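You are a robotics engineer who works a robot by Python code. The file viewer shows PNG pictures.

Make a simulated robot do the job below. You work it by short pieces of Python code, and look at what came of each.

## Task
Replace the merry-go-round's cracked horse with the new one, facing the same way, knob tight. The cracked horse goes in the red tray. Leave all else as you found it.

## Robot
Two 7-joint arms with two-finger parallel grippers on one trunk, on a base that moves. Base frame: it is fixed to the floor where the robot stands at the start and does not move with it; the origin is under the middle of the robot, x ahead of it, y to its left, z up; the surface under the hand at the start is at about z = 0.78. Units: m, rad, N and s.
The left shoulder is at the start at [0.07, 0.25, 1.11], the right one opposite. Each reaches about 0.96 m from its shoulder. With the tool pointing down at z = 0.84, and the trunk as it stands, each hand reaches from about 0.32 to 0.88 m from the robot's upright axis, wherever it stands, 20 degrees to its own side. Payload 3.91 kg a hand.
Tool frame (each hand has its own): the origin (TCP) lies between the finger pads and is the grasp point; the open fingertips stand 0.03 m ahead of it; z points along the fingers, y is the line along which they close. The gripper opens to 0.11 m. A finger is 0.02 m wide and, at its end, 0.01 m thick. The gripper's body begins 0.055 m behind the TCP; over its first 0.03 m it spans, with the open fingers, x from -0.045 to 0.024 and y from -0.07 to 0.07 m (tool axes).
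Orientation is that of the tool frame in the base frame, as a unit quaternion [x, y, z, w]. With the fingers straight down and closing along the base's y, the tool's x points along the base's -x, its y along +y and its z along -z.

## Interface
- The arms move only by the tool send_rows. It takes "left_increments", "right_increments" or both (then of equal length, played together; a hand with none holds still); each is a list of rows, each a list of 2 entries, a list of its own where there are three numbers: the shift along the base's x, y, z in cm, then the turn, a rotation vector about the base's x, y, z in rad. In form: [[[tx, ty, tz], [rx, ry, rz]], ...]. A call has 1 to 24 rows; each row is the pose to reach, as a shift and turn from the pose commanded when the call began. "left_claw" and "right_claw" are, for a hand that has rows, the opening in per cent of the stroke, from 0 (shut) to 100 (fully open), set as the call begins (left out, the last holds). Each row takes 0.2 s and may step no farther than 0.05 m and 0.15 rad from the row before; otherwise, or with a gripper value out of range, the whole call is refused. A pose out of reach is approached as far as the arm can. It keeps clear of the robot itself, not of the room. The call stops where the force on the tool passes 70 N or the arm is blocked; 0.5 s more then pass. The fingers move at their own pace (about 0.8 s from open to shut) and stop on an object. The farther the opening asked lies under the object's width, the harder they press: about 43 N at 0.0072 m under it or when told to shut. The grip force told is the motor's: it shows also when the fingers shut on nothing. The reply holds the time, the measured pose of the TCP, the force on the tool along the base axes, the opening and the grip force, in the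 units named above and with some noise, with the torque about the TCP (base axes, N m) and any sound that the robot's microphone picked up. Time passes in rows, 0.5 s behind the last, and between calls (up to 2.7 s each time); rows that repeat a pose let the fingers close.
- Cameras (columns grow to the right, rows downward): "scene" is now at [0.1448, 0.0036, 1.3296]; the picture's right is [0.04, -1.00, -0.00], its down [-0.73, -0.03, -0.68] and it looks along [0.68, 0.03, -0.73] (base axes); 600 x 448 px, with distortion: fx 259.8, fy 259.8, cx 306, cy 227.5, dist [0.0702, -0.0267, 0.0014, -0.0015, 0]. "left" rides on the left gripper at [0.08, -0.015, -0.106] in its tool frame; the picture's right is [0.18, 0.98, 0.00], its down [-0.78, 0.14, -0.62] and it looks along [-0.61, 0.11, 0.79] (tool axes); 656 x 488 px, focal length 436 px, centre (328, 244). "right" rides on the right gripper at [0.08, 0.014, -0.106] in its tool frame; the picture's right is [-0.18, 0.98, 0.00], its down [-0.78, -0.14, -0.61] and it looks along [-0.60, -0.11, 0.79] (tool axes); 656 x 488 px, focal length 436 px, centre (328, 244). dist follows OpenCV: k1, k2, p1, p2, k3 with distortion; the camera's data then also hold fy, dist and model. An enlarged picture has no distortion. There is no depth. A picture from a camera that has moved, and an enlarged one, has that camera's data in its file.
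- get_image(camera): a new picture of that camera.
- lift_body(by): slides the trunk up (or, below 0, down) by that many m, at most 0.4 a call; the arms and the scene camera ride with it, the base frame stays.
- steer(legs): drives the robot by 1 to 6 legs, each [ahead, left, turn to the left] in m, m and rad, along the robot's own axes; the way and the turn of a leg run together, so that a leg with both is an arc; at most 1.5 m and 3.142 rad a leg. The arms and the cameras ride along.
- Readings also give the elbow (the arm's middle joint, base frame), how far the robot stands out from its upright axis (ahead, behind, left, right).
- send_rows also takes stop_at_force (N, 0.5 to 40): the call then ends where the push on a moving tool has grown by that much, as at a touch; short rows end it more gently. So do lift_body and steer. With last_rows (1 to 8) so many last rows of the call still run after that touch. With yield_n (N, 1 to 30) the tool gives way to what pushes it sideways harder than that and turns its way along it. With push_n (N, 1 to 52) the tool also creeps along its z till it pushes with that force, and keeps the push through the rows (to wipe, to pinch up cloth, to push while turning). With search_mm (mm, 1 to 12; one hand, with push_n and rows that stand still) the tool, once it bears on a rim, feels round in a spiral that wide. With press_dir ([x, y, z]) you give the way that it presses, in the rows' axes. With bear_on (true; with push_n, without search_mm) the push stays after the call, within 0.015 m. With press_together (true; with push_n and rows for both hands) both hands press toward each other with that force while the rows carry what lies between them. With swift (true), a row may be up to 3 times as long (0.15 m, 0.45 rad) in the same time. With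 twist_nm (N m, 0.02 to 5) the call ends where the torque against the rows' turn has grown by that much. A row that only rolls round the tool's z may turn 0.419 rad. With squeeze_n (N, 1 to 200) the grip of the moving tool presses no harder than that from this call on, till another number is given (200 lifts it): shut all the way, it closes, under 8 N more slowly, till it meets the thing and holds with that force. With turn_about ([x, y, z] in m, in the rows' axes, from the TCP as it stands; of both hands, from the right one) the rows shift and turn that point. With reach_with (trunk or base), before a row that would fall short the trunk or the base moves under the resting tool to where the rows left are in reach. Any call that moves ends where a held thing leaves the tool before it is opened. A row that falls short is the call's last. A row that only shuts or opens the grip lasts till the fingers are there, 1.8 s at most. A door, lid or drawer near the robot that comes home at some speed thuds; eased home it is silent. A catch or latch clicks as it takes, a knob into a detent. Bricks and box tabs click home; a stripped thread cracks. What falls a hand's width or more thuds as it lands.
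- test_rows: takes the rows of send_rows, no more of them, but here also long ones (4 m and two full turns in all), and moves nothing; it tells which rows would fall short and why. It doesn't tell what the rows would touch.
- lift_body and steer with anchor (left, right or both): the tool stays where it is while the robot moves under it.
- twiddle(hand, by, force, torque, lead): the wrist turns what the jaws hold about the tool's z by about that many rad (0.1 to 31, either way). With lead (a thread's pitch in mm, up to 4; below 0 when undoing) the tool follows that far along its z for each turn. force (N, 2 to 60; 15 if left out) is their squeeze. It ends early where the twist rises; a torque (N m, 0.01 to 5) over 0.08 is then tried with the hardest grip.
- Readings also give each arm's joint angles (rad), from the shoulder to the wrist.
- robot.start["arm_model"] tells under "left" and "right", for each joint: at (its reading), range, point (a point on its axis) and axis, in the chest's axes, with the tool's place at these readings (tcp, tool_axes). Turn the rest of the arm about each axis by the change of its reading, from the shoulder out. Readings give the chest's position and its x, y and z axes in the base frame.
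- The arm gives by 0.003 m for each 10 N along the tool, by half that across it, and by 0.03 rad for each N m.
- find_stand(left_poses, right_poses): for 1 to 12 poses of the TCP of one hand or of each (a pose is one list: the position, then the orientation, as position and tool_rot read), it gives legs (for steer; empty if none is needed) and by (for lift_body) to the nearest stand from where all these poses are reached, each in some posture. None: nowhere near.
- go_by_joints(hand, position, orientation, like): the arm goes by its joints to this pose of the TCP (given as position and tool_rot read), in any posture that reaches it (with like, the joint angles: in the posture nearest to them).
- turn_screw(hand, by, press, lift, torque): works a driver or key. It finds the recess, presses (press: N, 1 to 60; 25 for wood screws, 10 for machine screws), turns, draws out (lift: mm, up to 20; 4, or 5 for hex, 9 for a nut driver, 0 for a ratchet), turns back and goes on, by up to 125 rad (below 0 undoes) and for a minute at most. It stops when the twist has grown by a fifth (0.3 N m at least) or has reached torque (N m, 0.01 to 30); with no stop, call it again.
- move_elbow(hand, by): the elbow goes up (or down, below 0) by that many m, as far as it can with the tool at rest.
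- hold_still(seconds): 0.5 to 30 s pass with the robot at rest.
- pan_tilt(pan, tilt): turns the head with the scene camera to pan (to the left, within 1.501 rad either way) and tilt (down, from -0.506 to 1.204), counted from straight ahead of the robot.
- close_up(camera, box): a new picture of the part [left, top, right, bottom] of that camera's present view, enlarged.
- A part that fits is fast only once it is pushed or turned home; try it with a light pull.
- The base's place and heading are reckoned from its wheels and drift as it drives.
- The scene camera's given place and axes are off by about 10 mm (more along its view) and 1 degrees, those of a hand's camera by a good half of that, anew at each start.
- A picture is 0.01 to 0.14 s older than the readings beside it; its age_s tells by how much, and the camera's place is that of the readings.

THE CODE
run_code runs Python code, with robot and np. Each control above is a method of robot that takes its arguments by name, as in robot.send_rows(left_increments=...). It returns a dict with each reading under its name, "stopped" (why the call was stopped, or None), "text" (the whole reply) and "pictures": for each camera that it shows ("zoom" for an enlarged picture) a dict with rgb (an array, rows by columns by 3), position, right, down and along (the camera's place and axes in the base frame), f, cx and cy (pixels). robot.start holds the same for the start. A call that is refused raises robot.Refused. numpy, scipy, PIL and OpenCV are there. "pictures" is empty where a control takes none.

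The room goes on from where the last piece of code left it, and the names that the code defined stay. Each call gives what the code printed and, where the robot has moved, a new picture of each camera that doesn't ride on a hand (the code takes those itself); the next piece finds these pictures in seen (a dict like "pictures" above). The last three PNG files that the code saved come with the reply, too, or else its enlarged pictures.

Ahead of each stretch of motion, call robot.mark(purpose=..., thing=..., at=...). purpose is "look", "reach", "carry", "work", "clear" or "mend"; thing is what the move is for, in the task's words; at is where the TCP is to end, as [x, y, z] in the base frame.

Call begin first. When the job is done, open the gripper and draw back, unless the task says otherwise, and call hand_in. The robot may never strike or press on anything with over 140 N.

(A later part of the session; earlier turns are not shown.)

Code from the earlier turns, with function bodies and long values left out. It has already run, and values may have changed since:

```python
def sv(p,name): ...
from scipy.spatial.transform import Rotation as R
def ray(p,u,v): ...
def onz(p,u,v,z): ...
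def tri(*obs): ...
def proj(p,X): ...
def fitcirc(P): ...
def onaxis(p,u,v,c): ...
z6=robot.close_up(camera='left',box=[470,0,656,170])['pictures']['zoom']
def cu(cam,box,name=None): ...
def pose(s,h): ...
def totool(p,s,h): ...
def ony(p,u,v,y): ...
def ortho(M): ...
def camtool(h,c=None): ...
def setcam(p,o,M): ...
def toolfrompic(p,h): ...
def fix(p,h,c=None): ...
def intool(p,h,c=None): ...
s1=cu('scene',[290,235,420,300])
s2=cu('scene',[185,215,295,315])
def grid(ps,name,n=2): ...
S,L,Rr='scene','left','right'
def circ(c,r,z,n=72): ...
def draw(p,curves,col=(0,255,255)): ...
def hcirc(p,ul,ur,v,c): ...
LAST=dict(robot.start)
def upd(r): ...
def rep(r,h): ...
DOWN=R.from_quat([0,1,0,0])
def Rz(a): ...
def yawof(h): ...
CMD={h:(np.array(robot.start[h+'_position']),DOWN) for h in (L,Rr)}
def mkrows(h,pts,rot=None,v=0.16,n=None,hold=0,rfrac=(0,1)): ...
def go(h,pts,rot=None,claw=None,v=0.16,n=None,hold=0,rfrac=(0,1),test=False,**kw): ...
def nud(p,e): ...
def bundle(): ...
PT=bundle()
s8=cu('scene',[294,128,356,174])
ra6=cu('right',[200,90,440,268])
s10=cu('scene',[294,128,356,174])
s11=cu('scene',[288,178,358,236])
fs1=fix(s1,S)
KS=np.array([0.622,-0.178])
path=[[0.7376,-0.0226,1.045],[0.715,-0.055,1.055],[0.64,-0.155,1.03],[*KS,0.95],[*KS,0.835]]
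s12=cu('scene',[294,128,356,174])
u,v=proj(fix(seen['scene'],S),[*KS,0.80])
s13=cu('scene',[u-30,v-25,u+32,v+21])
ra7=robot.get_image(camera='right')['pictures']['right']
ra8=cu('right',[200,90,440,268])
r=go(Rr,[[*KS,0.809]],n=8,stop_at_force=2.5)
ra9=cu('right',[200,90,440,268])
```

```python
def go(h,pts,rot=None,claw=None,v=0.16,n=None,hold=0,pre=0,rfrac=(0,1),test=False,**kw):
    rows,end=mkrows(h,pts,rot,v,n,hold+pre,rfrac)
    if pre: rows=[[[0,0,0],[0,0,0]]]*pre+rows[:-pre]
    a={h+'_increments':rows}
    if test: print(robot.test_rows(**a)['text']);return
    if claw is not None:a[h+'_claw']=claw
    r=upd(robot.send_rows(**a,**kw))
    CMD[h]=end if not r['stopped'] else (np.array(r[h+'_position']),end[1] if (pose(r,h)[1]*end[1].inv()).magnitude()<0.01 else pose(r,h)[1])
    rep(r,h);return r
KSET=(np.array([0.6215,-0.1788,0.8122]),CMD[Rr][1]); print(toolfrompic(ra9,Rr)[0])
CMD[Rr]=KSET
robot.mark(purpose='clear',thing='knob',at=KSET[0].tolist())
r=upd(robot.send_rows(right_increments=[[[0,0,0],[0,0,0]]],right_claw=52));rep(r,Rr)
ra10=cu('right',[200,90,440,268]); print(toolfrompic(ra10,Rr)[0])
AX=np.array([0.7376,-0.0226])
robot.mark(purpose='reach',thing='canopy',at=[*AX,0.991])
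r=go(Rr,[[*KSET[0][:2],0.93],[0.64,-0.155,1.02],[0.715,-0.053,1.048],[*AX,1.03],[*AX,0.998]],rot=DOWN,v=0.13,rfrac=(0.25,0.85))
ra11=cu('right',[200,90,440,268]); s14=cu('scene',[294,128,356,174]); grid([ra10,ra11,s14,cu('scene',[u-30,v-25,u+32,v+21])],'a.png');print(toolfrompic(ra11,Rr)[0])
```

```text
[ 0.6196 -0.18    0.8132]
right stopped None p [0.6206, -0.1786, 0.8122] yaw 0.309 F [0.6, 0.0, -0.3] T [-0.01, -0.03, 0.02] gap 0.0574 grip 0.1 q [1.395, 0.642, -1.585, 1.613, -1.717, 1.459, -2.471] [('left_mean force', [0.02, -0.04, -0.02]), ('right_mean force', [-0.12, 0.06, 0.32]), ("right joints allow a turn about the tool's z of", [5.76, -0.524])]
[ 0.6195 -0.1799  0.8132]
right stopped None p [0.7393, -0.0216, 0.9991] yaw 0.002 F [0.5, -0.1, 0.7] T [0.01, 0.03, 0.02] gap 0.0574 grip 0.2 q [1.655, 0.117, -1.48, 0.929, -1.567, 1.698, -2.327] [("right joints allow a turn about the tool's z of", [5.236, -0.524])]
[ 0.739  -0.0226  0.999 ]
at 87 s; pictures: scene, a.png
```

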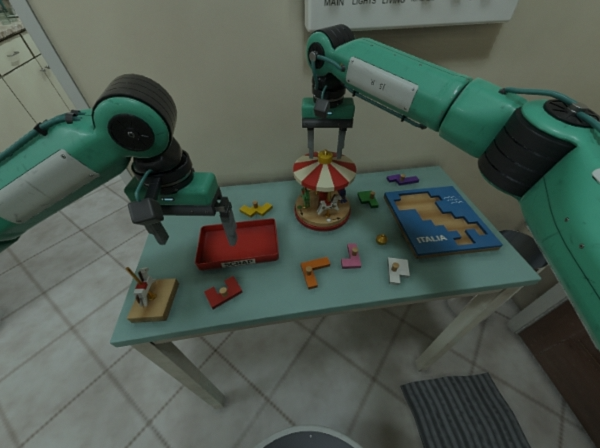

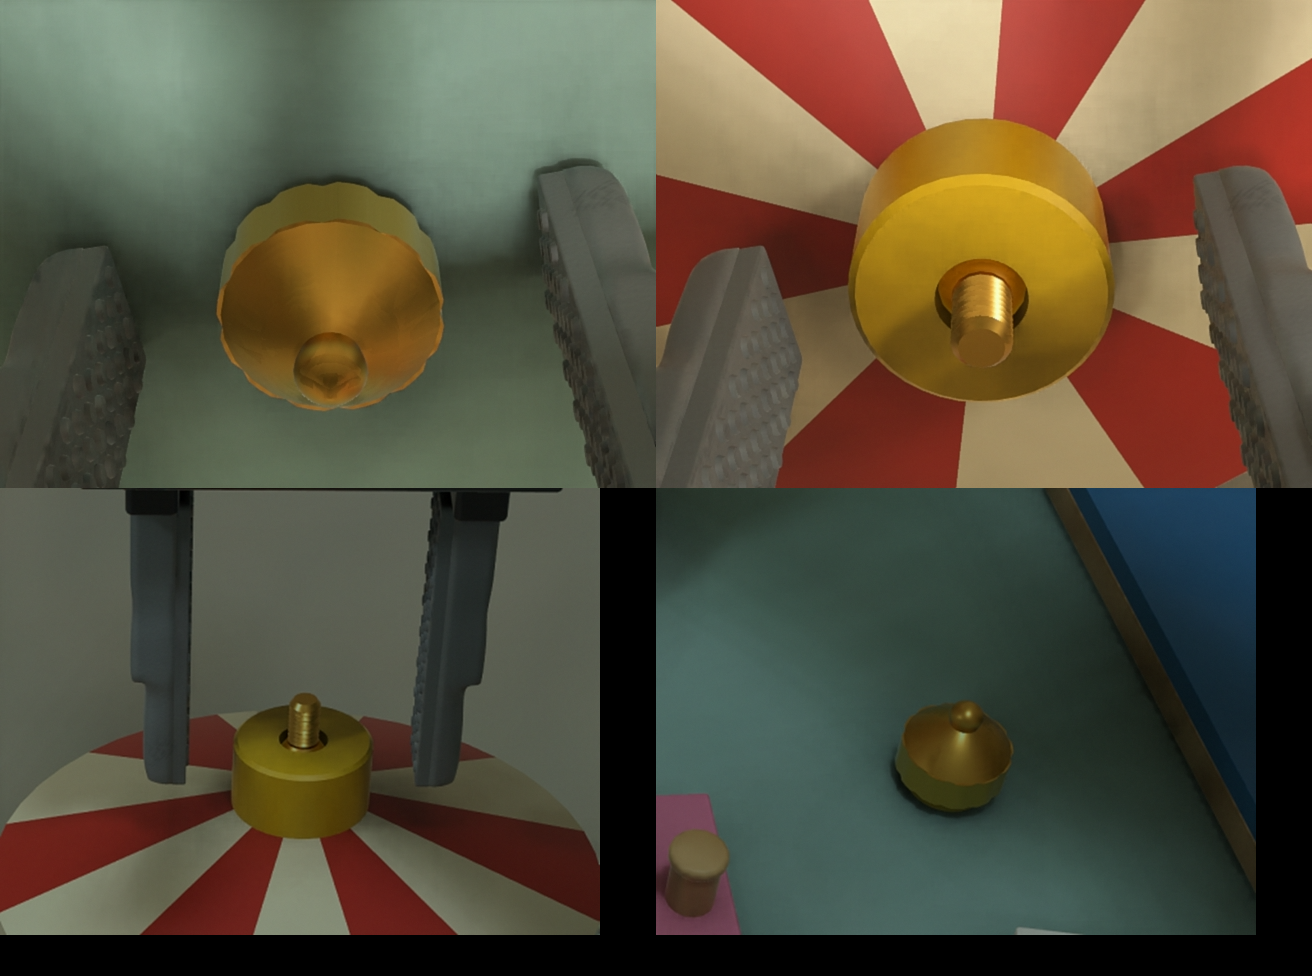

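```python
t=intool(ra11,Rr)
print('gripped ball',onz(t,333,384,0.0058),onz(t,331,369,0.0045))
for zt in (0.024,0.025,0.026):
    print(zt,fitcirc([onz(t,u_-656,v_,zt) for u_,v_ in [(855,295),(900,215),(980,187),(1060,210),(1107,290),(1070,372),(980,400),(895,370)]]),onz(t,981-656,299,zt))
print(tri((fix(ra11,Rr),981-656,349),(fix(s14,S),305,698-488)), tri((fix(ra11,Rr),981-656,299),(fix(s14,S),303,739-488)))
f11=fix(s11,S)
for z in (0.803,0.806,0.809):
    print(z,'deck',fitcirc([onz(f11,u_-656,v_,z) for u_,v_ in [(744,215),(790,297),(870,340),(955,351),(1050,337),(1125,290),(1160,215)]]))
```

```text
gripped ball [-0.0016 -0.      0.0058] [0.0016 0.0003 0.0045]
0.024 (array([-0.0007, -0.0008,  0.017 ]), np.float64(0.00026257900165709697)) [-0.0004 -0.001   0.024 ]
0.025 (array([-0.0013, -0.0009,  0.0171]), np.float64(0.00026447990213429237)) [-0.001  -0.0011  0.025 ]
0.026 (array([-0.0019, -0.0011,  0.0173]), np.float64(0.00026638080257341754)) [-0.0016 -0.0012  0.026 ]
(array([ 0.7396, -0.0231,  0.9865]), [0.0004, 0.0004]) (array([ 0.7394, -0.0232,  0.9749]), [0.0004, 0.0004])
0.803 deck (array([ 0.7449, -0.0218,  0.0808]), np.float64(0.0006558167593610637))
0.806 deck (array([ 0.7416, -0.0217,  0.0803]), np.float64(0.000652062978595977))
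0.809 deck (array([ 0.7382, -0.0215,  0.0799]), np.float64(0.0006483091974760075))
at 87 s; pictures: none, as the robot has not moved
```

```python
CMD[Rr]=(np.array([0.7388,-0.0222,0.999]),DOWN)
AX=np.array([0.7394,-0.0232])
r=go(Rr,[[*AX,0.9915]],n=3)
r=upd(robot.send_rows(right_increments=[[[0,0,0],[0,0,0]]]*2,right_claw=0,squeeze_n=30));rep(r,Rr)
cg0=cu('right',[200,110,440,288]); cg0f=robot.get_image(camera='right')['pictures']['right']; sc0=cu('scene',[264,140,394,237]); CG=dict(LAST); print(toolfrompic(cg0,Rr)[0])
if 0.031<r['right_finger_gap']<0.038:
    robot.mark(purpose='carry',thing='canopy',at=[0.68,-0.28,1.06])
    r=go(Rr,[[*AX,1.072]],n=12,stop_at_force=8)
cg1=cu('right',[200,110,440,288]); sc1=cu('scene',[264,140,394,237]); grid([cg0,cg1,sc0,sc1],'a.png')
```

```text
right stopped None p [0.7382, -0.022, 0.993] yaw 0.002 F [-0.6, 0.8, -0.3] T [0.0, 0.0, 0.02] gap 0.0574 grip 0.1 q [1.646, 0.12, -1.484, 0.937, -1.571, 1.689, -2.325] [("right joints allow a turn about the tool's z of", [5.236, -0.524])]
right stopped None p [0.7403, -0.0222, 0.9903] yaw 0.002 F [-0.1, -0.2, 0.9] T [-0.01, 0.02, -0.01] gap 0.0345 grip 25.6 q [1.646, 0.117, -1.484, 0.93, -1.571, 1.689, -2.328] [('left_mean force', [-0.16, -0.02, -0.02]), ('right_mean force', [-0.37, -0.07, 0.03]), ("right joints allow a turn about the tool's z of", [5.236, -0.524])]
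[ 0.739  -0.0228  0.9912]
right stopped None p [0.7392, -0.0225, 1.0727] yaw 0.002 F [-0.7, -0.8, -0.6] T [0.04, -0.03, -0.01] gap 0.0345 grip 25.4 q [1.752, 0.084, -1.447, 0.85, -1.527, 1.791, -2.363] [("right joints allow a turn about the tool's z of", [5.411, -0.524])]
at 94 s; pictures: scene, a.png
```

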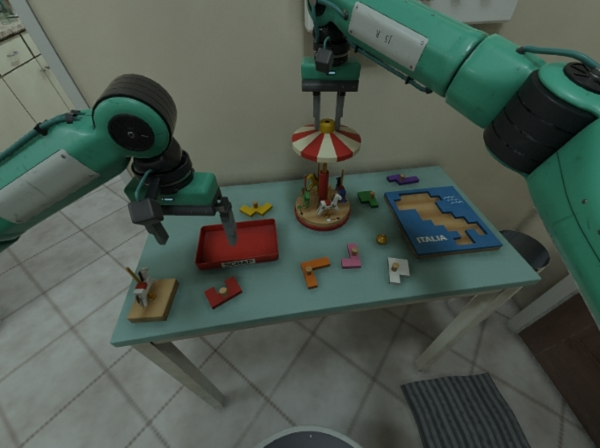

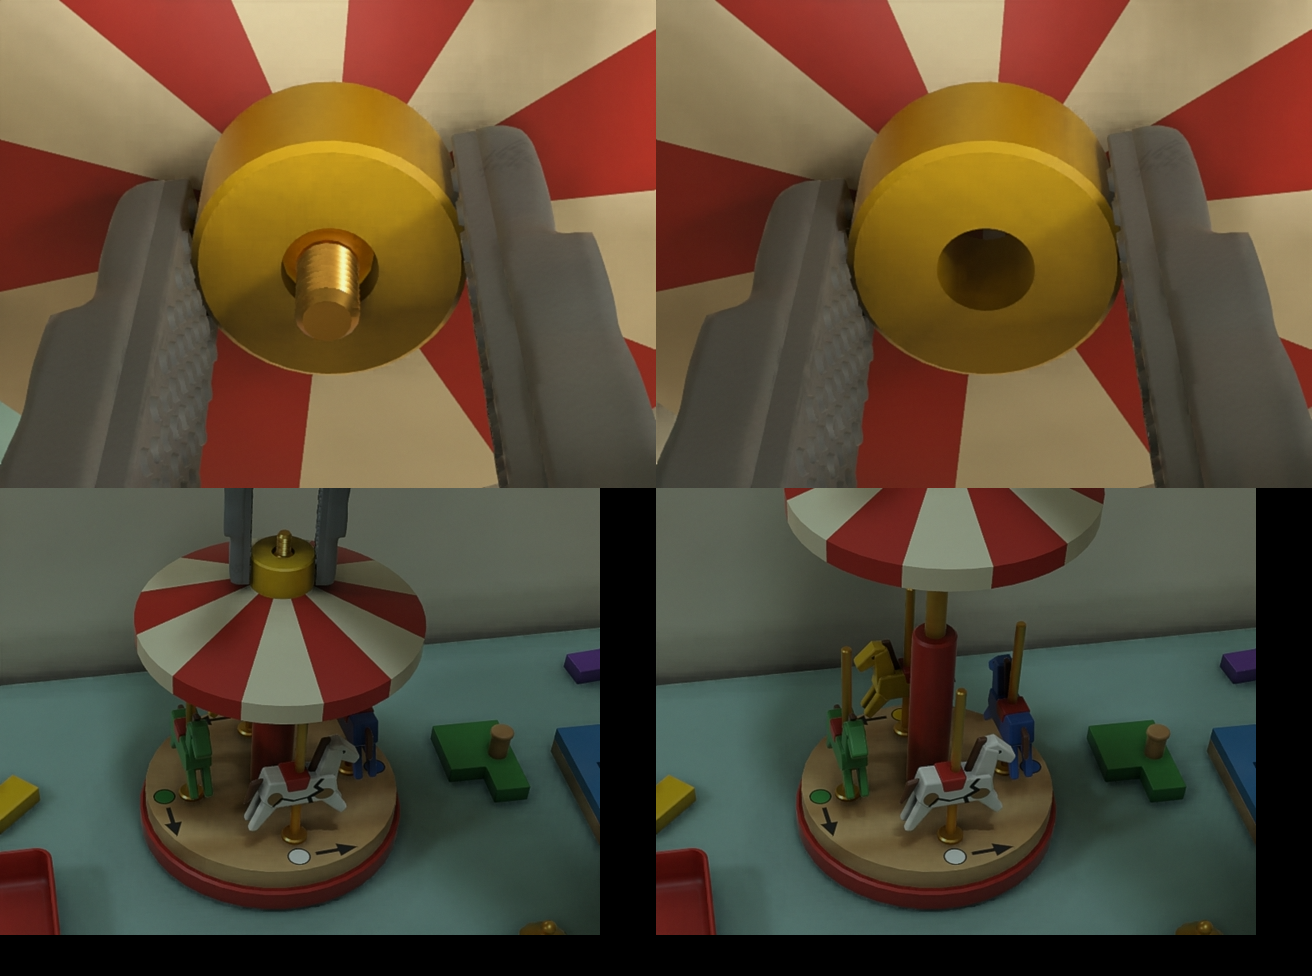

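```python
sh=onaxis(fix(sc1,S),934-656,633-488,AX);print('shoulder',sh)
if sh[2]+0.08>0.995:
    r=go(Rr,[[0.71,-0.12,1.072],[0.66,-0.27,1.06]],v=0.15)
sa=cu('scene',[274,145,374,232]); sb=cu('scene',[295,175,361,226]); sc=cu('scene',[112,258,186,326]); grid([sa,sb,sc],'a.png')
```

```text
shoulder [ 0.7395 -0.022   0.9222]
right stopped None p [0.6596, -0.2695, 1.0601] yaw 0.002 F [0.8, -0.6, -1.9] T [-0.02, 0.01, -0.01] gap 0.0345 grip 25.3 q [1.721, 0.723, -1.428, 1.456, -1.485, 1.82, -2.395] [("right joints allow a turn about the tool's z of", [5.411, -0.524])]
at 97 s; pictures: scene, a.png
```

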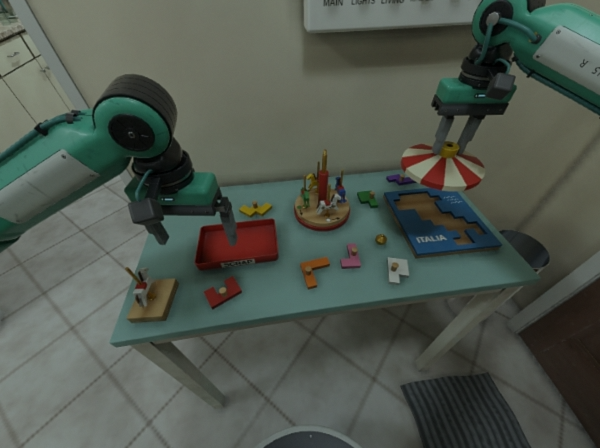

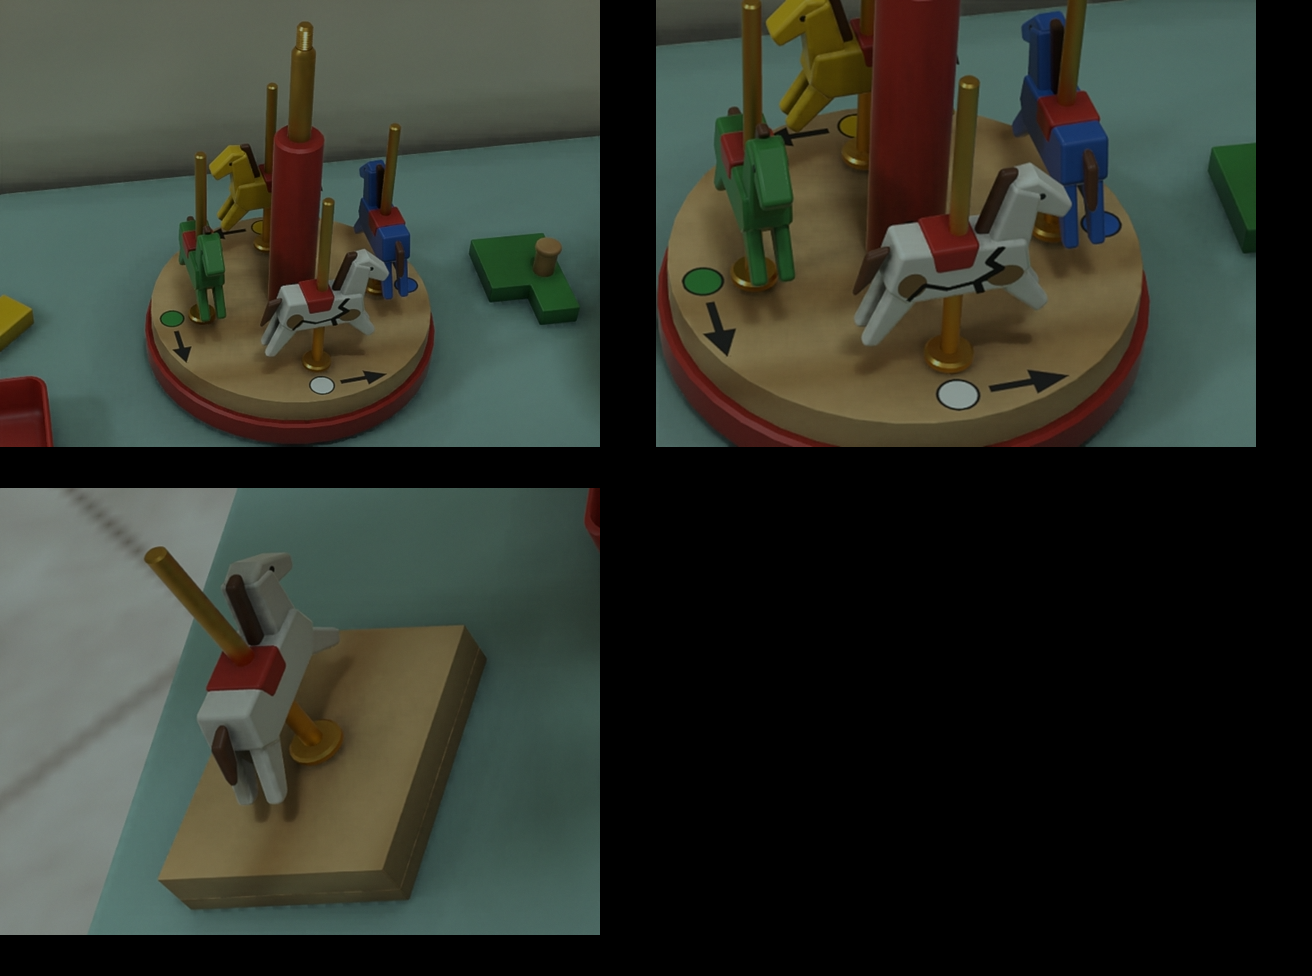

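```python
fa,fb,fc=fix(sa,S),fix(sb,S),fix(sc,S)
for z in (0.915,0.92,0.925):
    P=np.array([onz(fa,*uv,z) for uv in [(328.5,201),(395,127),(272,86),(201,155)]]);print(z,P.mean(0),P[0],np.linalg.norm((P-P.mean(0)),axis=1),np.degrees(np.arctan2(*(P-P.mean(0))[:,[1,0]].T)))
print('flange',onz(fb,949-656,352,0.811),'dot',onz(fb,958-656,394,0.808))
a,b=onz(fb,991-656,388,0.808),onz(fb,1068-656,376,0.808);print('arrow',np.degrees(np.arctan2(*(b-a)[[1,0]])))
H=onz(fb,949-656,352,0.811)
print('saddle',onaxis(fb,958-656,229,H),'top',onaxis(fb,969-656,81,H))
a,b=onz(fb,928-656,240,0.865),onz(fb,976-656,233,0.865);print('saddle dir',np.degrees(np.arctan2(*(b-a)[[1,0]])))
hd=np.radians(-78);Hh=H[:2]+0.023*np.array([np.cos(hd),np.sin(hd)]);print('head top',onaxis(fb,1032-656,168,Hh))
f6=fix(z6,L)
print('new: flange',tri((fc,316,741-488),(f6,382,198)),'saddle',tri((fc,241,654-488),(f6,492,278)))
N=tri((fc,241,654-488),(f6,492,278))[0];print('top',onaxis(fc,156,555-488,N))
a,b=onz(f6,578,175,N[2]),onz(f6,528,300,N[2]);print('new dir',np.degrees(np.arctan2(*(b-a)[[1,0]])))
a,b=onz(f6,500,166,N[2]),onz(f6,410,360,N[2]);print('new dir',np.degrees(np.arctan2(*(b-a)[[1,0]])),a,b)
print('head',tri((fc,233,578-488),(f6,505,392)),'stand',[onz(fc,u_,v_-488,0.798) for u_,v_ in [(464,626),(383,869),(160,880)]])
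fs2=fix(s2,S);print('tray rim',[onz(fs2,u_,v_,0.805) for u_,v_ in [(127,52),(453,15),(468,178),(100,218)]])
```

```text
0.915 [ 0.7459 -0.0226  0.915 ] [ 0.6952 -0.0363  0.915 ] [0.0525 0.0526 0.0527 0.0525] [-164.8336  -75.3918   15.2424  104.8436]
0.92 [ 0.7388 -0.0223  0.92  ] [ 0.6887 -0.0358  0.92  ] [0.0519 0.0519 0.0521 0.0519] [-164.8336  -75.3918   15.2424  104.8436]
0.925 [ 0.7317 -0.0219  0.925 ] [ 0.6822 -0.0353  0.925 ] [0.0512 0.0513 0.0515 0.0512] [-164.8336  -75.3918   15.2424  104.8436]
flange [ 0.6891 -0.0357  0.811 ] dot [ 0.673  -0.0383  0.808 ]
arrow -76.54352215973627
saddle [ 0.6891 -0.0357  0.8635] top [ 0.6891 -0.0358  0.9199]
saddle dir -76.57970899585511
head top [ 0.694  -0.057   0.8839]
new: flange (array([0.4356, 0.3527, 0.8024]), [0.0001, 0.0001]) saddle (array([0.4359, 0.3519, 0.8565]), [0.0007, 0.0007])
top [0.4357 0.3521 0.9109]
new dir 10.424401467783754
new dir 4.296259468526042 [0.4166 0.341  0.8565] [0.4542 0.3439 0.8565]
head (array([0.4512, 0.353 , 0.8757]), [0.0003, 0.0003]) stand [array([0.4837, 0.3219, 0.798 ]), array([0.3939, 0.3149, 0.798 ]), array([0.3885, 0.3846, 0.798 ])]
tray rim [array([0.6437, 0.31  , 0.805 ]), array([0.6801, 0.1126, 0.805 ]), array([0.5519, 0.09  , 0.805 ]), array([0.5202, 0.2874, 0.805 ])]
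at 97 s; pictures: none, as the robot has not moved
```

```python
def RT(yaw,tilt): return Rz(np.radians(yaw))*R.from_rotvec([0,-np.radians(tilt),0])*DOWN
def tcpfor(g,rot,gz=0.018): return np.array(g)-rot.apply([0,0,gz])
def testposes(h,poses):
    p0,r0=CMD[h]
    print(robot.test_rows(**{h+'_increments':[[((np.array(p)-p0)*100).tolist(),(r_*r0.inv()).as_rotvec().tolist()] for p,r_ in poses]})['text'])
CMD[L]=(np.array([0.4572,0.2066,0.9995]),DOWN)
HO=np.array([0.6892,-0.036]);HN=np.array([0.4358,0.3524])
R1=RT(15,25);G1=tcpfor([*HO,0.9045],R1)
R2=RT(100,-52);G2=tcpfor([0.59,0.25,0.815],R2)
R3=RT(85,12);G3=tcpfor([*HN,0.8945],R3)
R4=RT(5.6,12);G4=tcpfor([*HO,0.9035],R4)
up=np.array([0,0,1.])
seq=[(G1+[-0.045,-0.012,0.03],R1),(G1,R1),(G1+0.05*up,R1),([0.59,0.2,0.97],RT(60,-10)),(G2,R2),(G2+0.15*up,RT(95,-20)),(G3+0.06*up,R3),(G3,R3),(G3+0.06*up,R3),(G4+0.05*up,R4),(G4,R4)]
testposes(L,seq)
seq[6]=(G3+0.06*up,RT(95,12));seq[7]=(G3,RT(95,12));testposes(L,seq)
```

```text
every row is in reach
every row is in reach
at 97 s; pictures: scene
```

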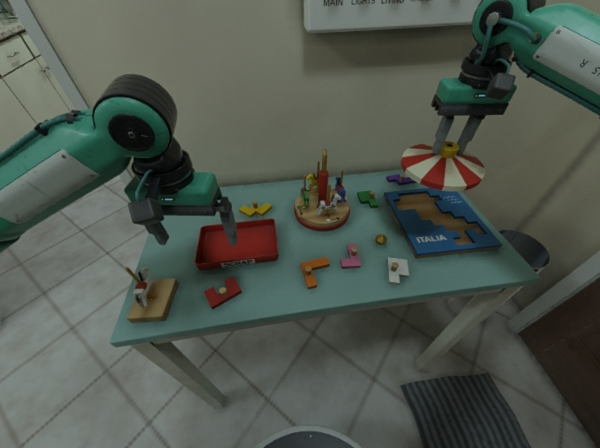

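```python
robot.mark(purpose='reach',thing='cracked horse',at=G1.tolist())
r=go(L,[[0.57,0.02,0.985],G1+[-0.04,-0.011,0.028]],rot=R1,claw=26,v=0.16)
la=robot.get_image(camera='left')['pictures']['left']; lb=cu('left',[190,0,490,223]); sd=cu('scene',[280,150,380,237]); grid([la,lb,sd],'a.png'); print(toolfrompic(la,L)[0],CMD[L][0])
```

```text
left stopped None p [0.6401, -0.0487, 0.9489] yaw 0.261 F [-0.5, -0.1, -0.5] T [0.03, -0.01, 0.01] gap 0.0286 grip 0.0 q [1.574, 0.148, -1.536, 1.531, 1.131, -1.639, 1.625] [("left joints allow a turn about the tool's z of", [4.712, -1.745])]
[ 0.6407 -0.049   0.9497] [ 0.6419 -0.049   0.9488]
at 100 s; pictures: scene, a.png
```

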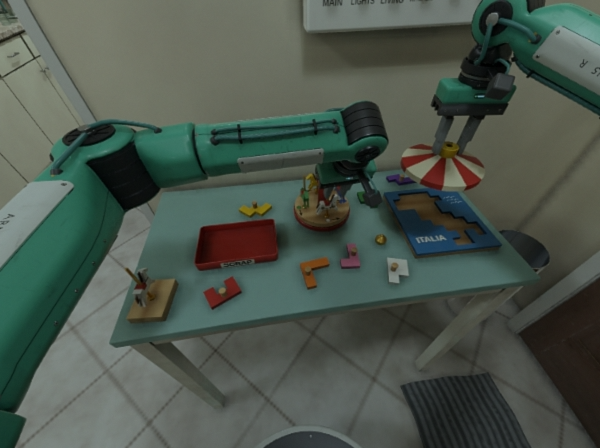

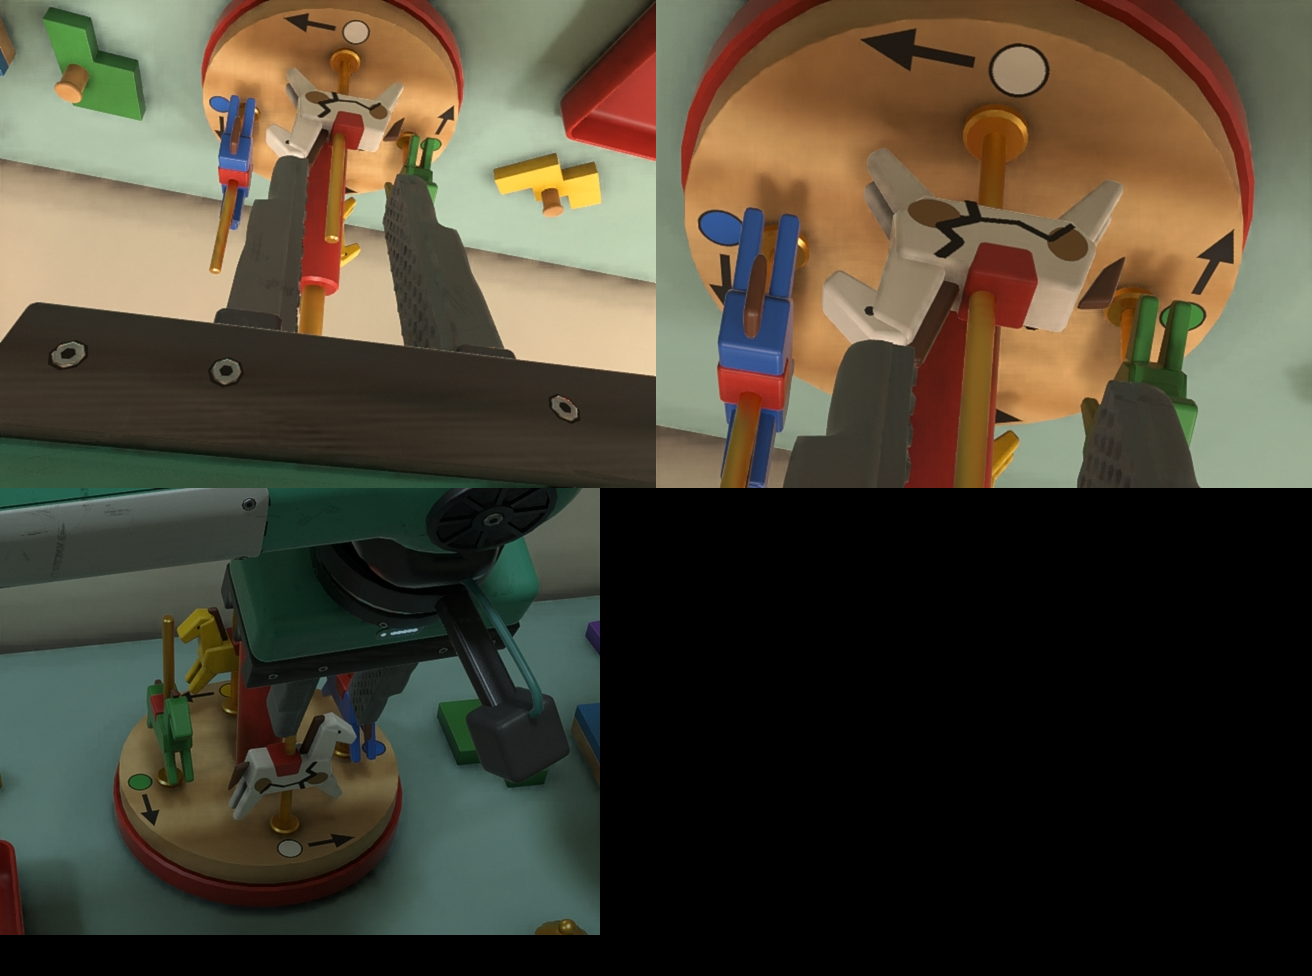

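```python
lc=cu('left',[190,130,450,323]); flc,flb=fix(lc,L),fix(lb,L)
line=np.array([[*HO,z] for z in np.linspace(0.811,0.92,12)])
grid([draw(flb,[line,circ(HO,0.0078,0.811,24),circ(AX,0.08,0.808)]),draw(flc,[line,circ(HO,0.003,0.92,12)])],'a.png')
print(onz(flb,996-656,136,0.811),onz(flb,1019-656,70,0.808),tri((flb,996-656,136),(fb,949-656,352)))
print(onz(fix(la,L),332.5,238,0.92))
```

```text
[ 0.6903 -0.0335  0.811 ] [ 0.6735 -0.0361  0.808 ] (array([ 0.6869, -0.0351,  0.8142]), [0.0009, 0.0009])
[ 0.6905 -0.0339  0.92  ]
at 100 s; pictures: a.png
```

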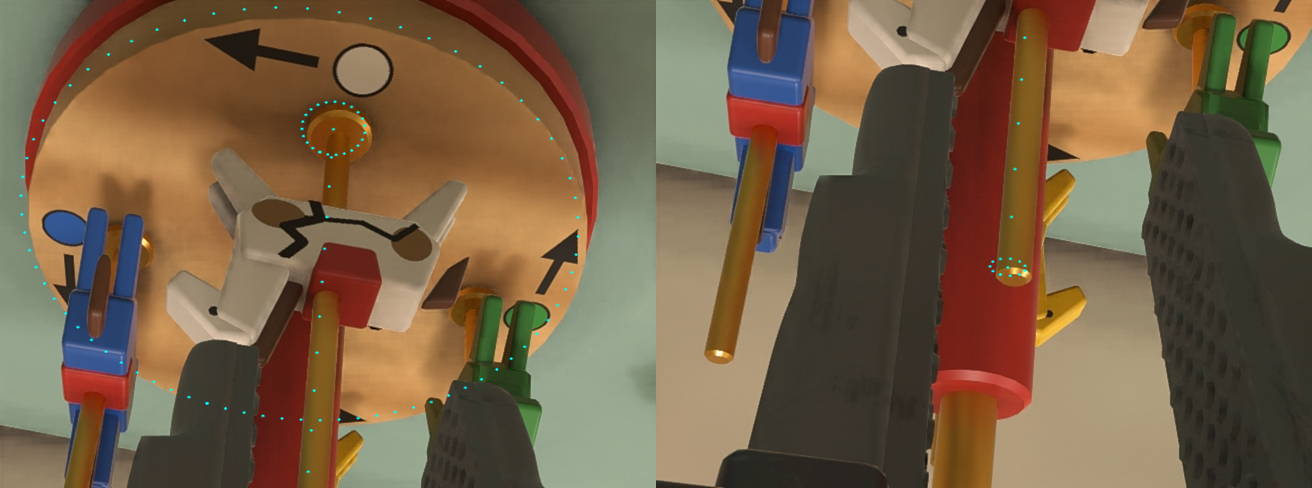

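```python
CMD[L]=(np.array([0.6407,-0.0489,0.9493]),R1)
HO=np.array([0.6897,-0.0345]);G1=tcpfor([*HO,0.9055],R1)
r=go(L,[G1+[-0.012,-0.003,0.012],G1],n=6)
ld=cu('left',[220,100,460,278]); se=cu('scene',[295,175,361,226]); print(toolfrompic(ld,L)[0],CMD[L][0])
fl=fix(ld,L);t=intool(ld,L)
mid=np.array([[-s*np.sin(np.radians(25)),0,0.018-s*np.cos(np.radians(25))] for s in np.linspace(-0.04,0.0145,12)])
g=r['left_finger_gap']/2
grid([draw(t,[mid,[[sx*0.0097,sy*g,0.03] for sx in(-1,1) for sy in(-1,1)]]),se],'a.png')
```

```text
left stopped None p [0.6821, -0.0378, 0.9226] yaw 0.259 F [-0.6, -0.2, 0.1] T [0.0, -0.01, 0.05] gap 0.0286 grip 0.0 q [1.532, 0.147, -1.552, 1.412, 1.091, -1.562, 1.529] [("left joints allow a turn about the tool's z of", [4.538, -2.269])]
[ 0.6821 -0.0385  0.9207] [ 0.6824 -0.0365  0.9218]
at 102 s; pictures: scene, a.png
```

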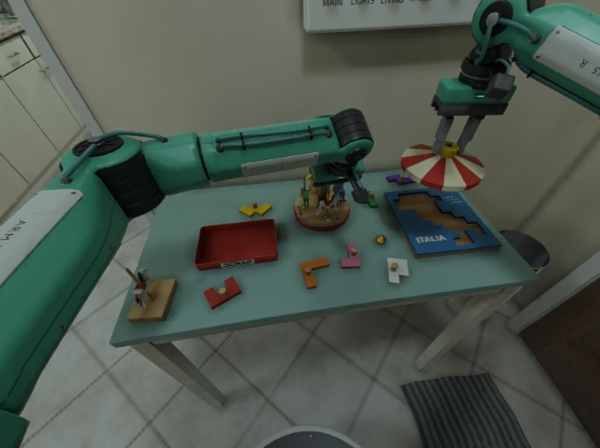

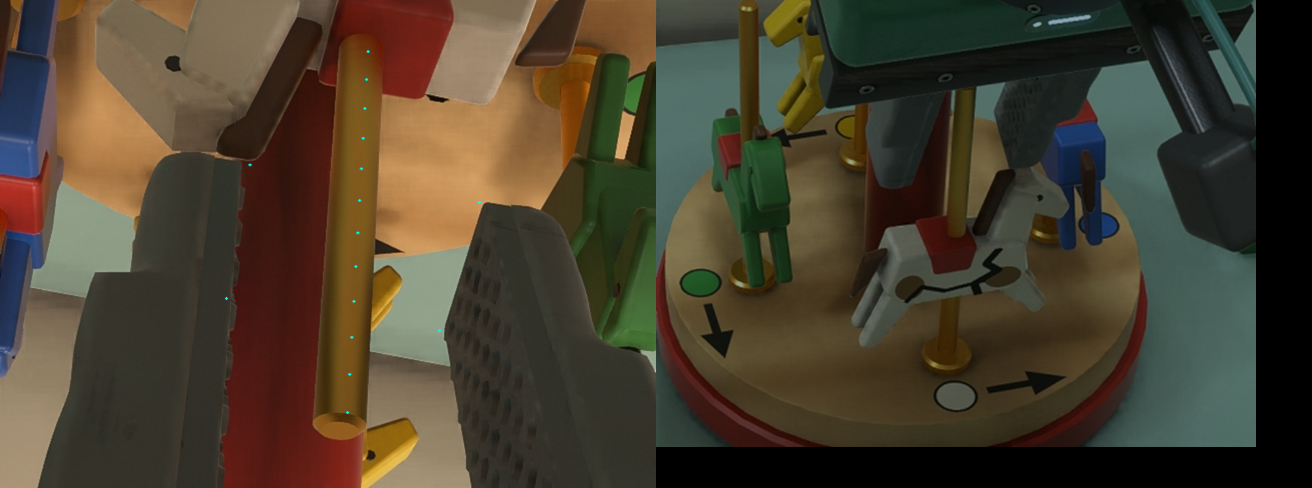

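```python
r=upd(robot.send_rows(left_increments=[[[0,0,0],[0,0,0]]]*2,left_claw=0,squeeze_n=25));rep(r,L)
le=cu('left',[190,0,490,223]); OG=dict(LAST); print(toolfrompic(le,L)[0])
if 0.002<r['left_finger_gap']<0.008:
    robot.mark(purpose='carry',thing='cracked horse',at=G2.tolist())
    r=go(L,[G1+0.04*up],n=8,stop_at_force=8)
lf=cu('left',[190,0,490,223]); sf=cu('scene',[295,175,361,226]); grid([le,lf,se,sf],'a.png')
```

```text
left stopped None p [0.681, -0.0378, 0.9228] yaw 0.261 F [1.7, -1.2, 0.7] T [-0.04, -0.1, -0.01] gap 0.005 grip 25.5 q [1.532, 0.15, -1.548, 1.414, 1.091, -1.56, 1.529] [('left_mean force', [0.27, -0.48, 0.48]), ('right_mean force', [-0.06, -0.03, -1.26]), ("left joints allow a turn about the tool's z of", [4.538, -2.269])]
[ 0.6819 -0.0378  0.9223]
left stopped None p [0.6802, -0.0375, 0.9632] yaw 0.259 F [0.0, 0.1, -0.2] T [0.02, 0.01, 0.01] gap 0.005 grip 26.9 q [1.59, 0.147, -1.52, 1.408, 1.145, -1.602, 1.508] [("left joints allow a turn about the tool's z of", [4.538, -1.92])]
at 106 s; pictures: scene, a.png
```

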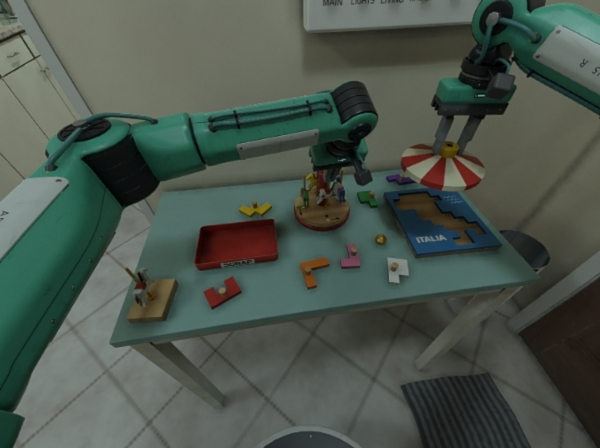

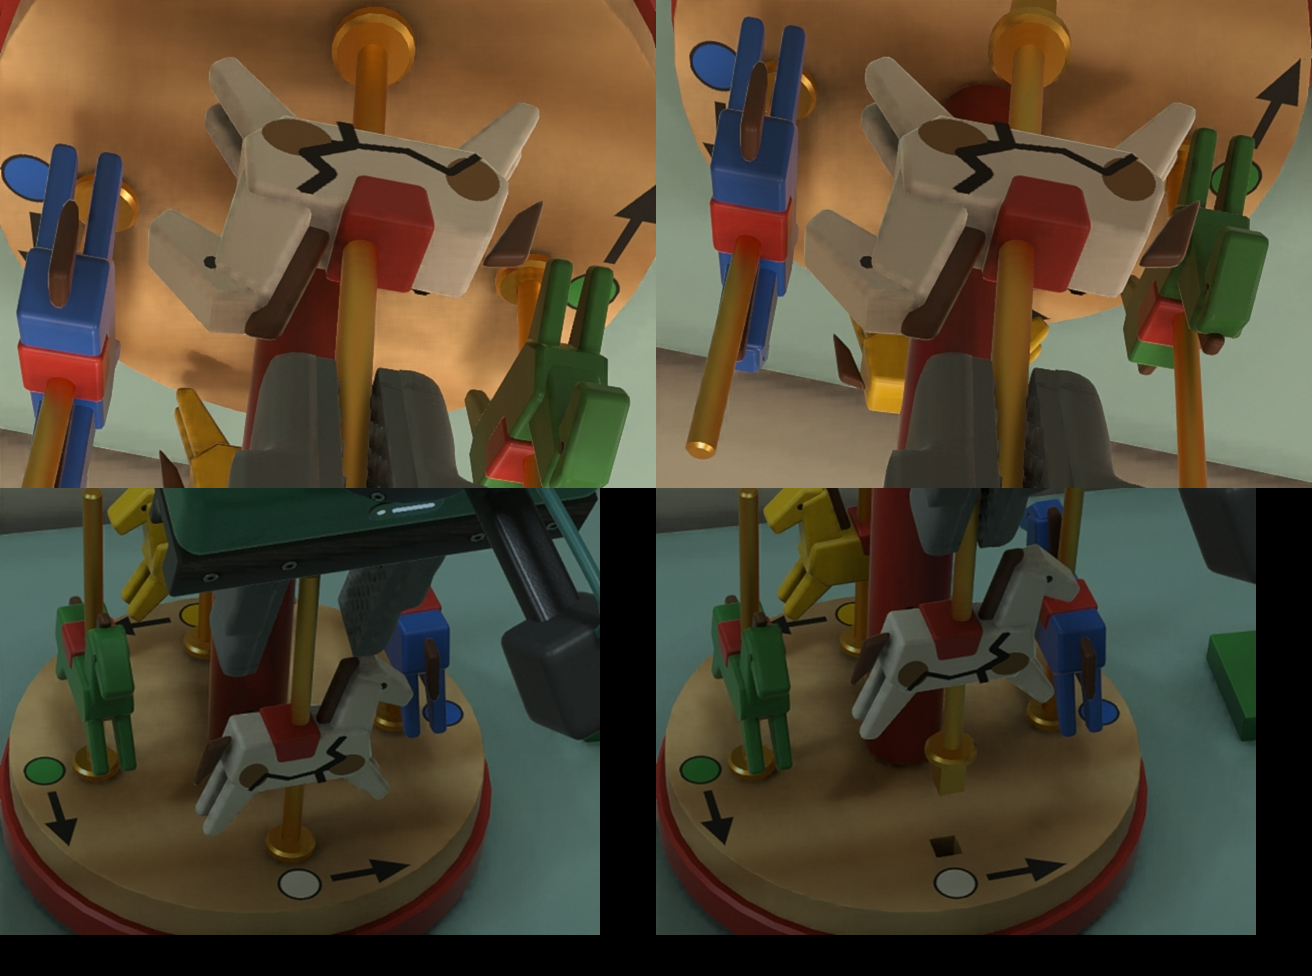

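```python
def box(x,y,z,n=6): return np.array(np.meshgrid(np.linspace(*x,n),np.linspace(*y,n+3),np.linspace(*z,n))).reshape(3,-1).T
GR=np.vstack([box((-0.045,0.03),(-0.075,0.075),(-0.13,-0.055)),box((0.055,0.11),(-0.04,0.01),(-0.14,-0.09),3),box((-0.055,0.055),(-0.055,0.055),(-0.245,-0.13),4)])
def horsepts(tilt):
    P=np.vstack([box((-0.009,0.009),(-0.04,0.04),(0.02,0.08),4),box((-0.004,0.004),(-0.004,0.004),(0.08,0.115),2)])
    return R.from_rotvec([0,np.radians(tilt),0]).apply(P)+[0,0,0.018]
def vline(c,z0,z1): return np.array([[c[0],c[1],z] for z in np.arange(z0,z1+1e-6,0.005)])
def others():
    o=[vline(AX,0.81,0.987)]
    for a in np.radians([-75,15,105]):
        c=AX+0.052*np.array([np.cos(a),np.sin(a)]);tg=np.array([-np.sin(a),np.cos(a)])
        o+=[vline(c,0.81,0.92),vline(c+0.037*tg,0.83,0.885),vline(c-0.035*tg,0.83,0.865)]
    return np.vstack(o)
from scipy.spatial.distance import cdist
def clear(h,rows,pts,obs):
    p0,r0=CMD[h];out=[]
    for tr,rv in rows:
        W=(R.from_rotvec(rv)*r0).apply(pts)+p0+np.array(tr)/100;out.append((round(cdist(W,obs).min(),3),round(W[:,2].min(),3)))
    print(np.array(out).T)
R2=RT(100,-55);G2=tcpfor([0.592,0.239,0.808],R2)
path=[[0.64,-0.03,0.968],[0.595,0.09,0.965],G2+[0,-0.02,0.115],G2+0.06*up]
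rows,_=mkrows(L,path,R2,n=24,rfrac=(0.08,0.96));clear(L,rows,np.vstack([GR,horsepts(25)]),np.vstack([others(),vline(HN,0.8,0.911)]))
go(L,path,R2,n=24,rfrac=(0.08,0.96),test=True)
```

```text
[[0.012 0.015 0.024 0.037 0.052 0.062 0.071 0.074 0.072 0.069 0.071 0.074
  0.081 0.093 0.107 0.117 0.102 0.091 0.081 0.071 0.064 0.06  0.059 0.059]
 [0.831 0.832 0.834 0.835 0.836 0.836 0.837 0.839 0.841 0.845 0.85  0.855
  0.861 0.866 0.87  0.874 0.876 0.878 0.875 0.867 0.859 0.852 0.846 0.844]]
every row is in reach
at 106 s; pictures: scene
```

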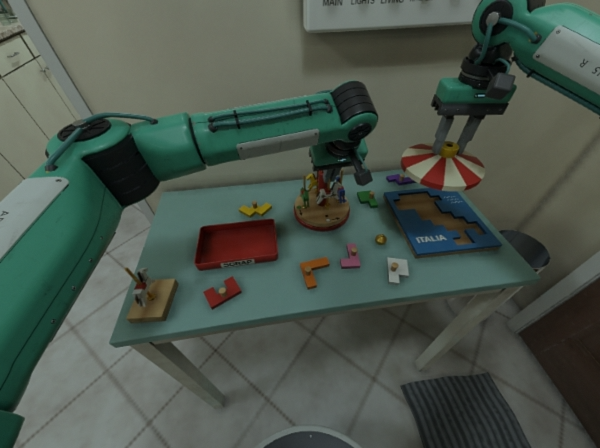

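```python
path=[[0.64,-0.03,0.968],[0.595,0.09,0.97],G2+[0,-0.03,0.135],G2+0.10*up]
r=go(L,path,R2,n=24,rfrac=(0.08,0.98));print(r['left_elbow'])
lg=robot.get_image(camera='left')['pictures']['left']; sg=cu('scene',[170,190,300,290]); shole=cu('scene',[304,196,352,232]); grid([lg,sg,shole,cu('left',[190,0,490,223])],'a.png')
```

```text
left stopped None p [0.5897, 0.2522, 0.9191] yaw 1.59 F [0.4, -0.2, -0.5] T [0.02, 0.03, 0.01] gap 0.005 grip 26.5 q [0.911, 1.07, -0.915, 1.775, 2.035, -1.052, 2.162] [("left joints allow a turn about the tool's z of", [5.236, -0.873])]
[0.2427, 0.593, 0.9934]
at 112 s; pictures: scene, a.png
```

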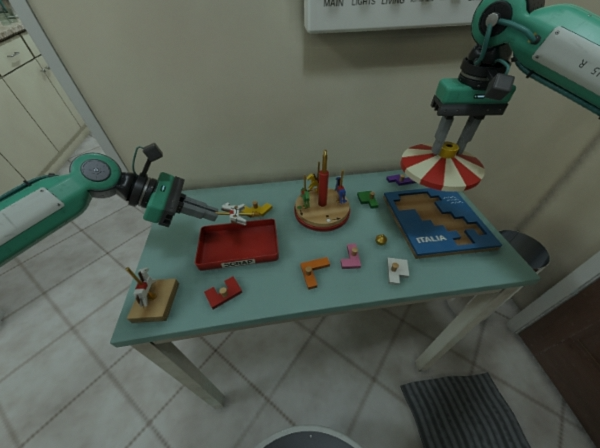

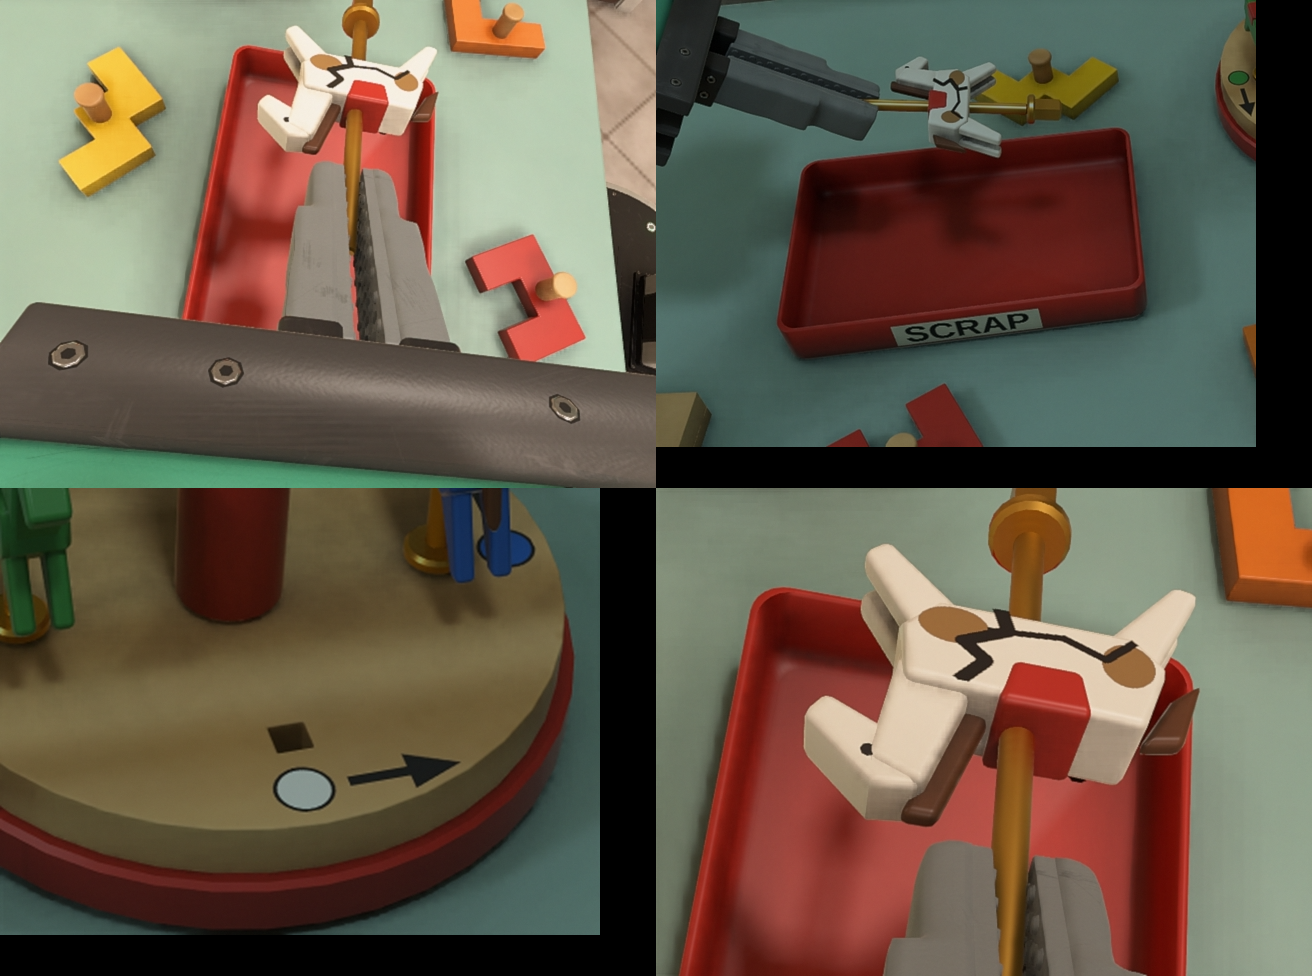

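```python
rim=tri((fix(lg,L),239,49),(fix(sg,S),1126-656,131));print('rim',rim)
assert rim[0][2]<0.811
r=go(L,[G2+0.018*up],n=6)
r=go(L,[G2-0.002*up],n=5,stop_at_force=2.0)
lh=robot.get_image(camera='left')['pictures']['left']; sh_=cu('scene',[150,195,290,300]); grid([lh,sh_],'a.png')
```

```text
rim (array([0.6749, 0.1135, 0.8082]), [0.0013, 0.0013])
left stopped None p [0.5888, 0.2518, 0.8354] yaw 1.59 F [0.8, 0.0, 0.4] T [0.04, 0.01, 0.01] gap 0.005 grip 26.2 q [0.78, 1.028, -0.932, 1.705, 2.021, -0.979, 2.018] [("left joints allow a turn about the tool's z of", [5.061, -1.047])]
left stopped None p [0.589, 0.2528, 0.8165] yaw 1.591 F [-0.3, 0.4, -0.1] T [-0.01, -0.03, 0.03] gap 0.005 grip 26.8 q [0.752, 1.014, -0.934, 1.681, 2.019, -0.965, 1.981] [("left joints allow a turn about the tool's z of", [5.061, -1.047])]
at 115 s; pictures: scene, a.png
```

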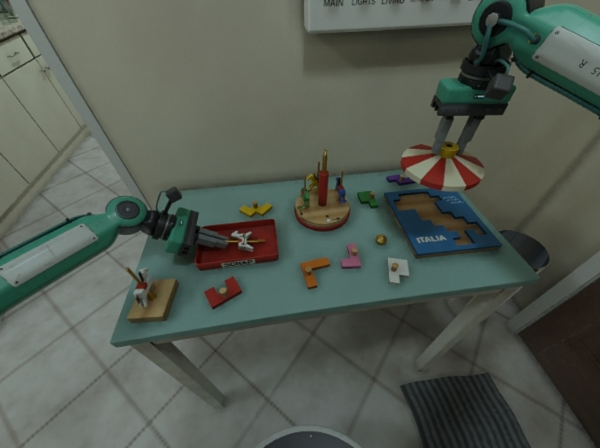

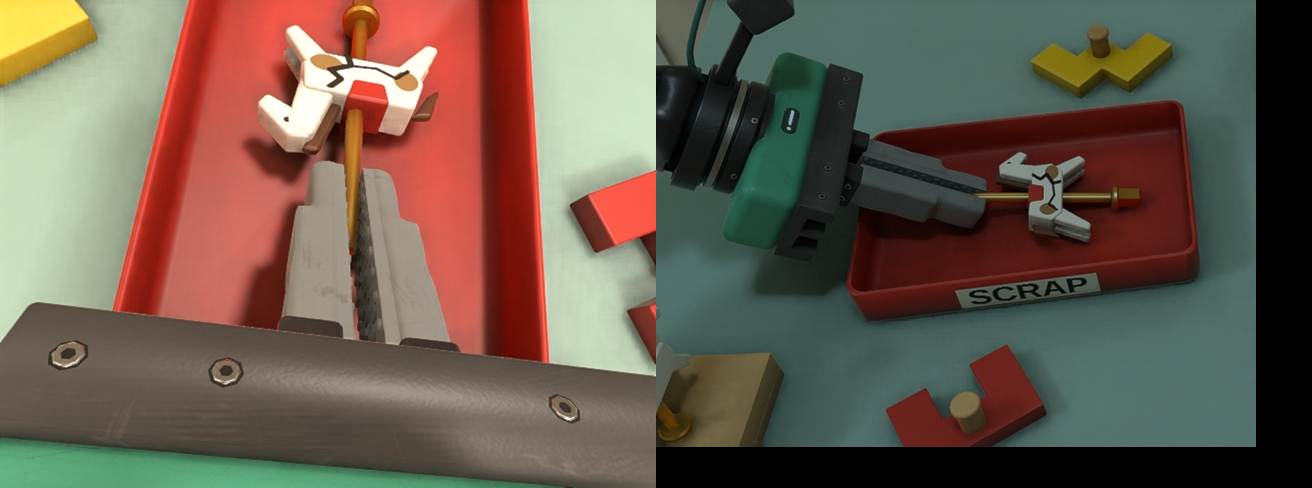

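```python
robot.mark(purpose='clear',thing='cracked horse',at=(G2+0.08*up).tolist())
r=upd(robot.send_rows(left_increments=[[[0,0,0],[0,0,0]]]*2,left_claw=26));rep(r,L)
li=robot.get_image(camera='left')['pictures']['left']
CMD[L]=(CMD[L][0]+[-0.0006,-0.0011,0],CMD[L][1])
R3=RT(90,15);G3=tcpfor([*HN,0.8955],R3)
path=[G2+[0,0.005,0.07],[0.54,0.285,0.975],[0.46,0.32,0.985],G3+[0,-0.018,0.045]]
rows,_=mkrows(L,path,R3,rfrac=(0.12,0.9));print(len(rows))
FI=box((-0.01,0.01),(-0.028,0.028),(-0.055,0.03))
clear(L,rows,np.vstack([GR,FI]),np.vstack([vline(HN,0.8,0.911),vline(HN+[0.035,0],0.8,0.877)]))
r=go(L,path,R3,rfrac=(0.12,0.9))
lj=cu('left',[210,40,490,248]); si=cu('scene',[170,190,300,290]); grid([li,lj,si,cu('scene',[90,220,210,330])],'a.png');print(toolfrompic(lj,L)[0],CMD[L][0])
```

```text
left stopped None p [0.589, 0.2529, 0.8166] yaw 1.594 F [0.5, 0.3, -0.2] T [0.0, 0.0, 0.01] gap 0.0289 grip 0.1 q [0.757, 1.014, -0.939, 1.682, 2.011, -0.969, 1.99] [('left_mean force', [-0.08, -0.26, 0.12]), ('right_mean force', [-0.03, 0.06, -1.29]), ("left joints allow a turn about the tool's z of", [5.061, -1.047])]
17
[[0.024 0.024 0.025 0.03  0.045 0.061 0.077 0.089 0.105 0.096 0.073 0.057
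  0.051 0.045 0.034 0.025 0.022]
 [0.794 0.803 0.816 0.833 0.851 0.872 0.897 0.921 0.939 0.946 0.951 0.953
  0.954 0.949 0.938 0.929 0.926]]
left stopped None p [0.437, 0.3305, 0.9578] yaw 1.563 F [-0.5, -0.9, -0.2] T [0.03, -0.02, 0.01] gap 0.0289 grip 0.0 q [1.555, 1.14, -1.442, 2.262, 1.52, -1.894, 2.672] [("left joints allow a turn about the tool's z of", [5.585, -0.349])]
[0.4375 0.3316 0.9597] [0.4358 0.3297 0.9579]
at 119 s; pictures: scene, a.png
```

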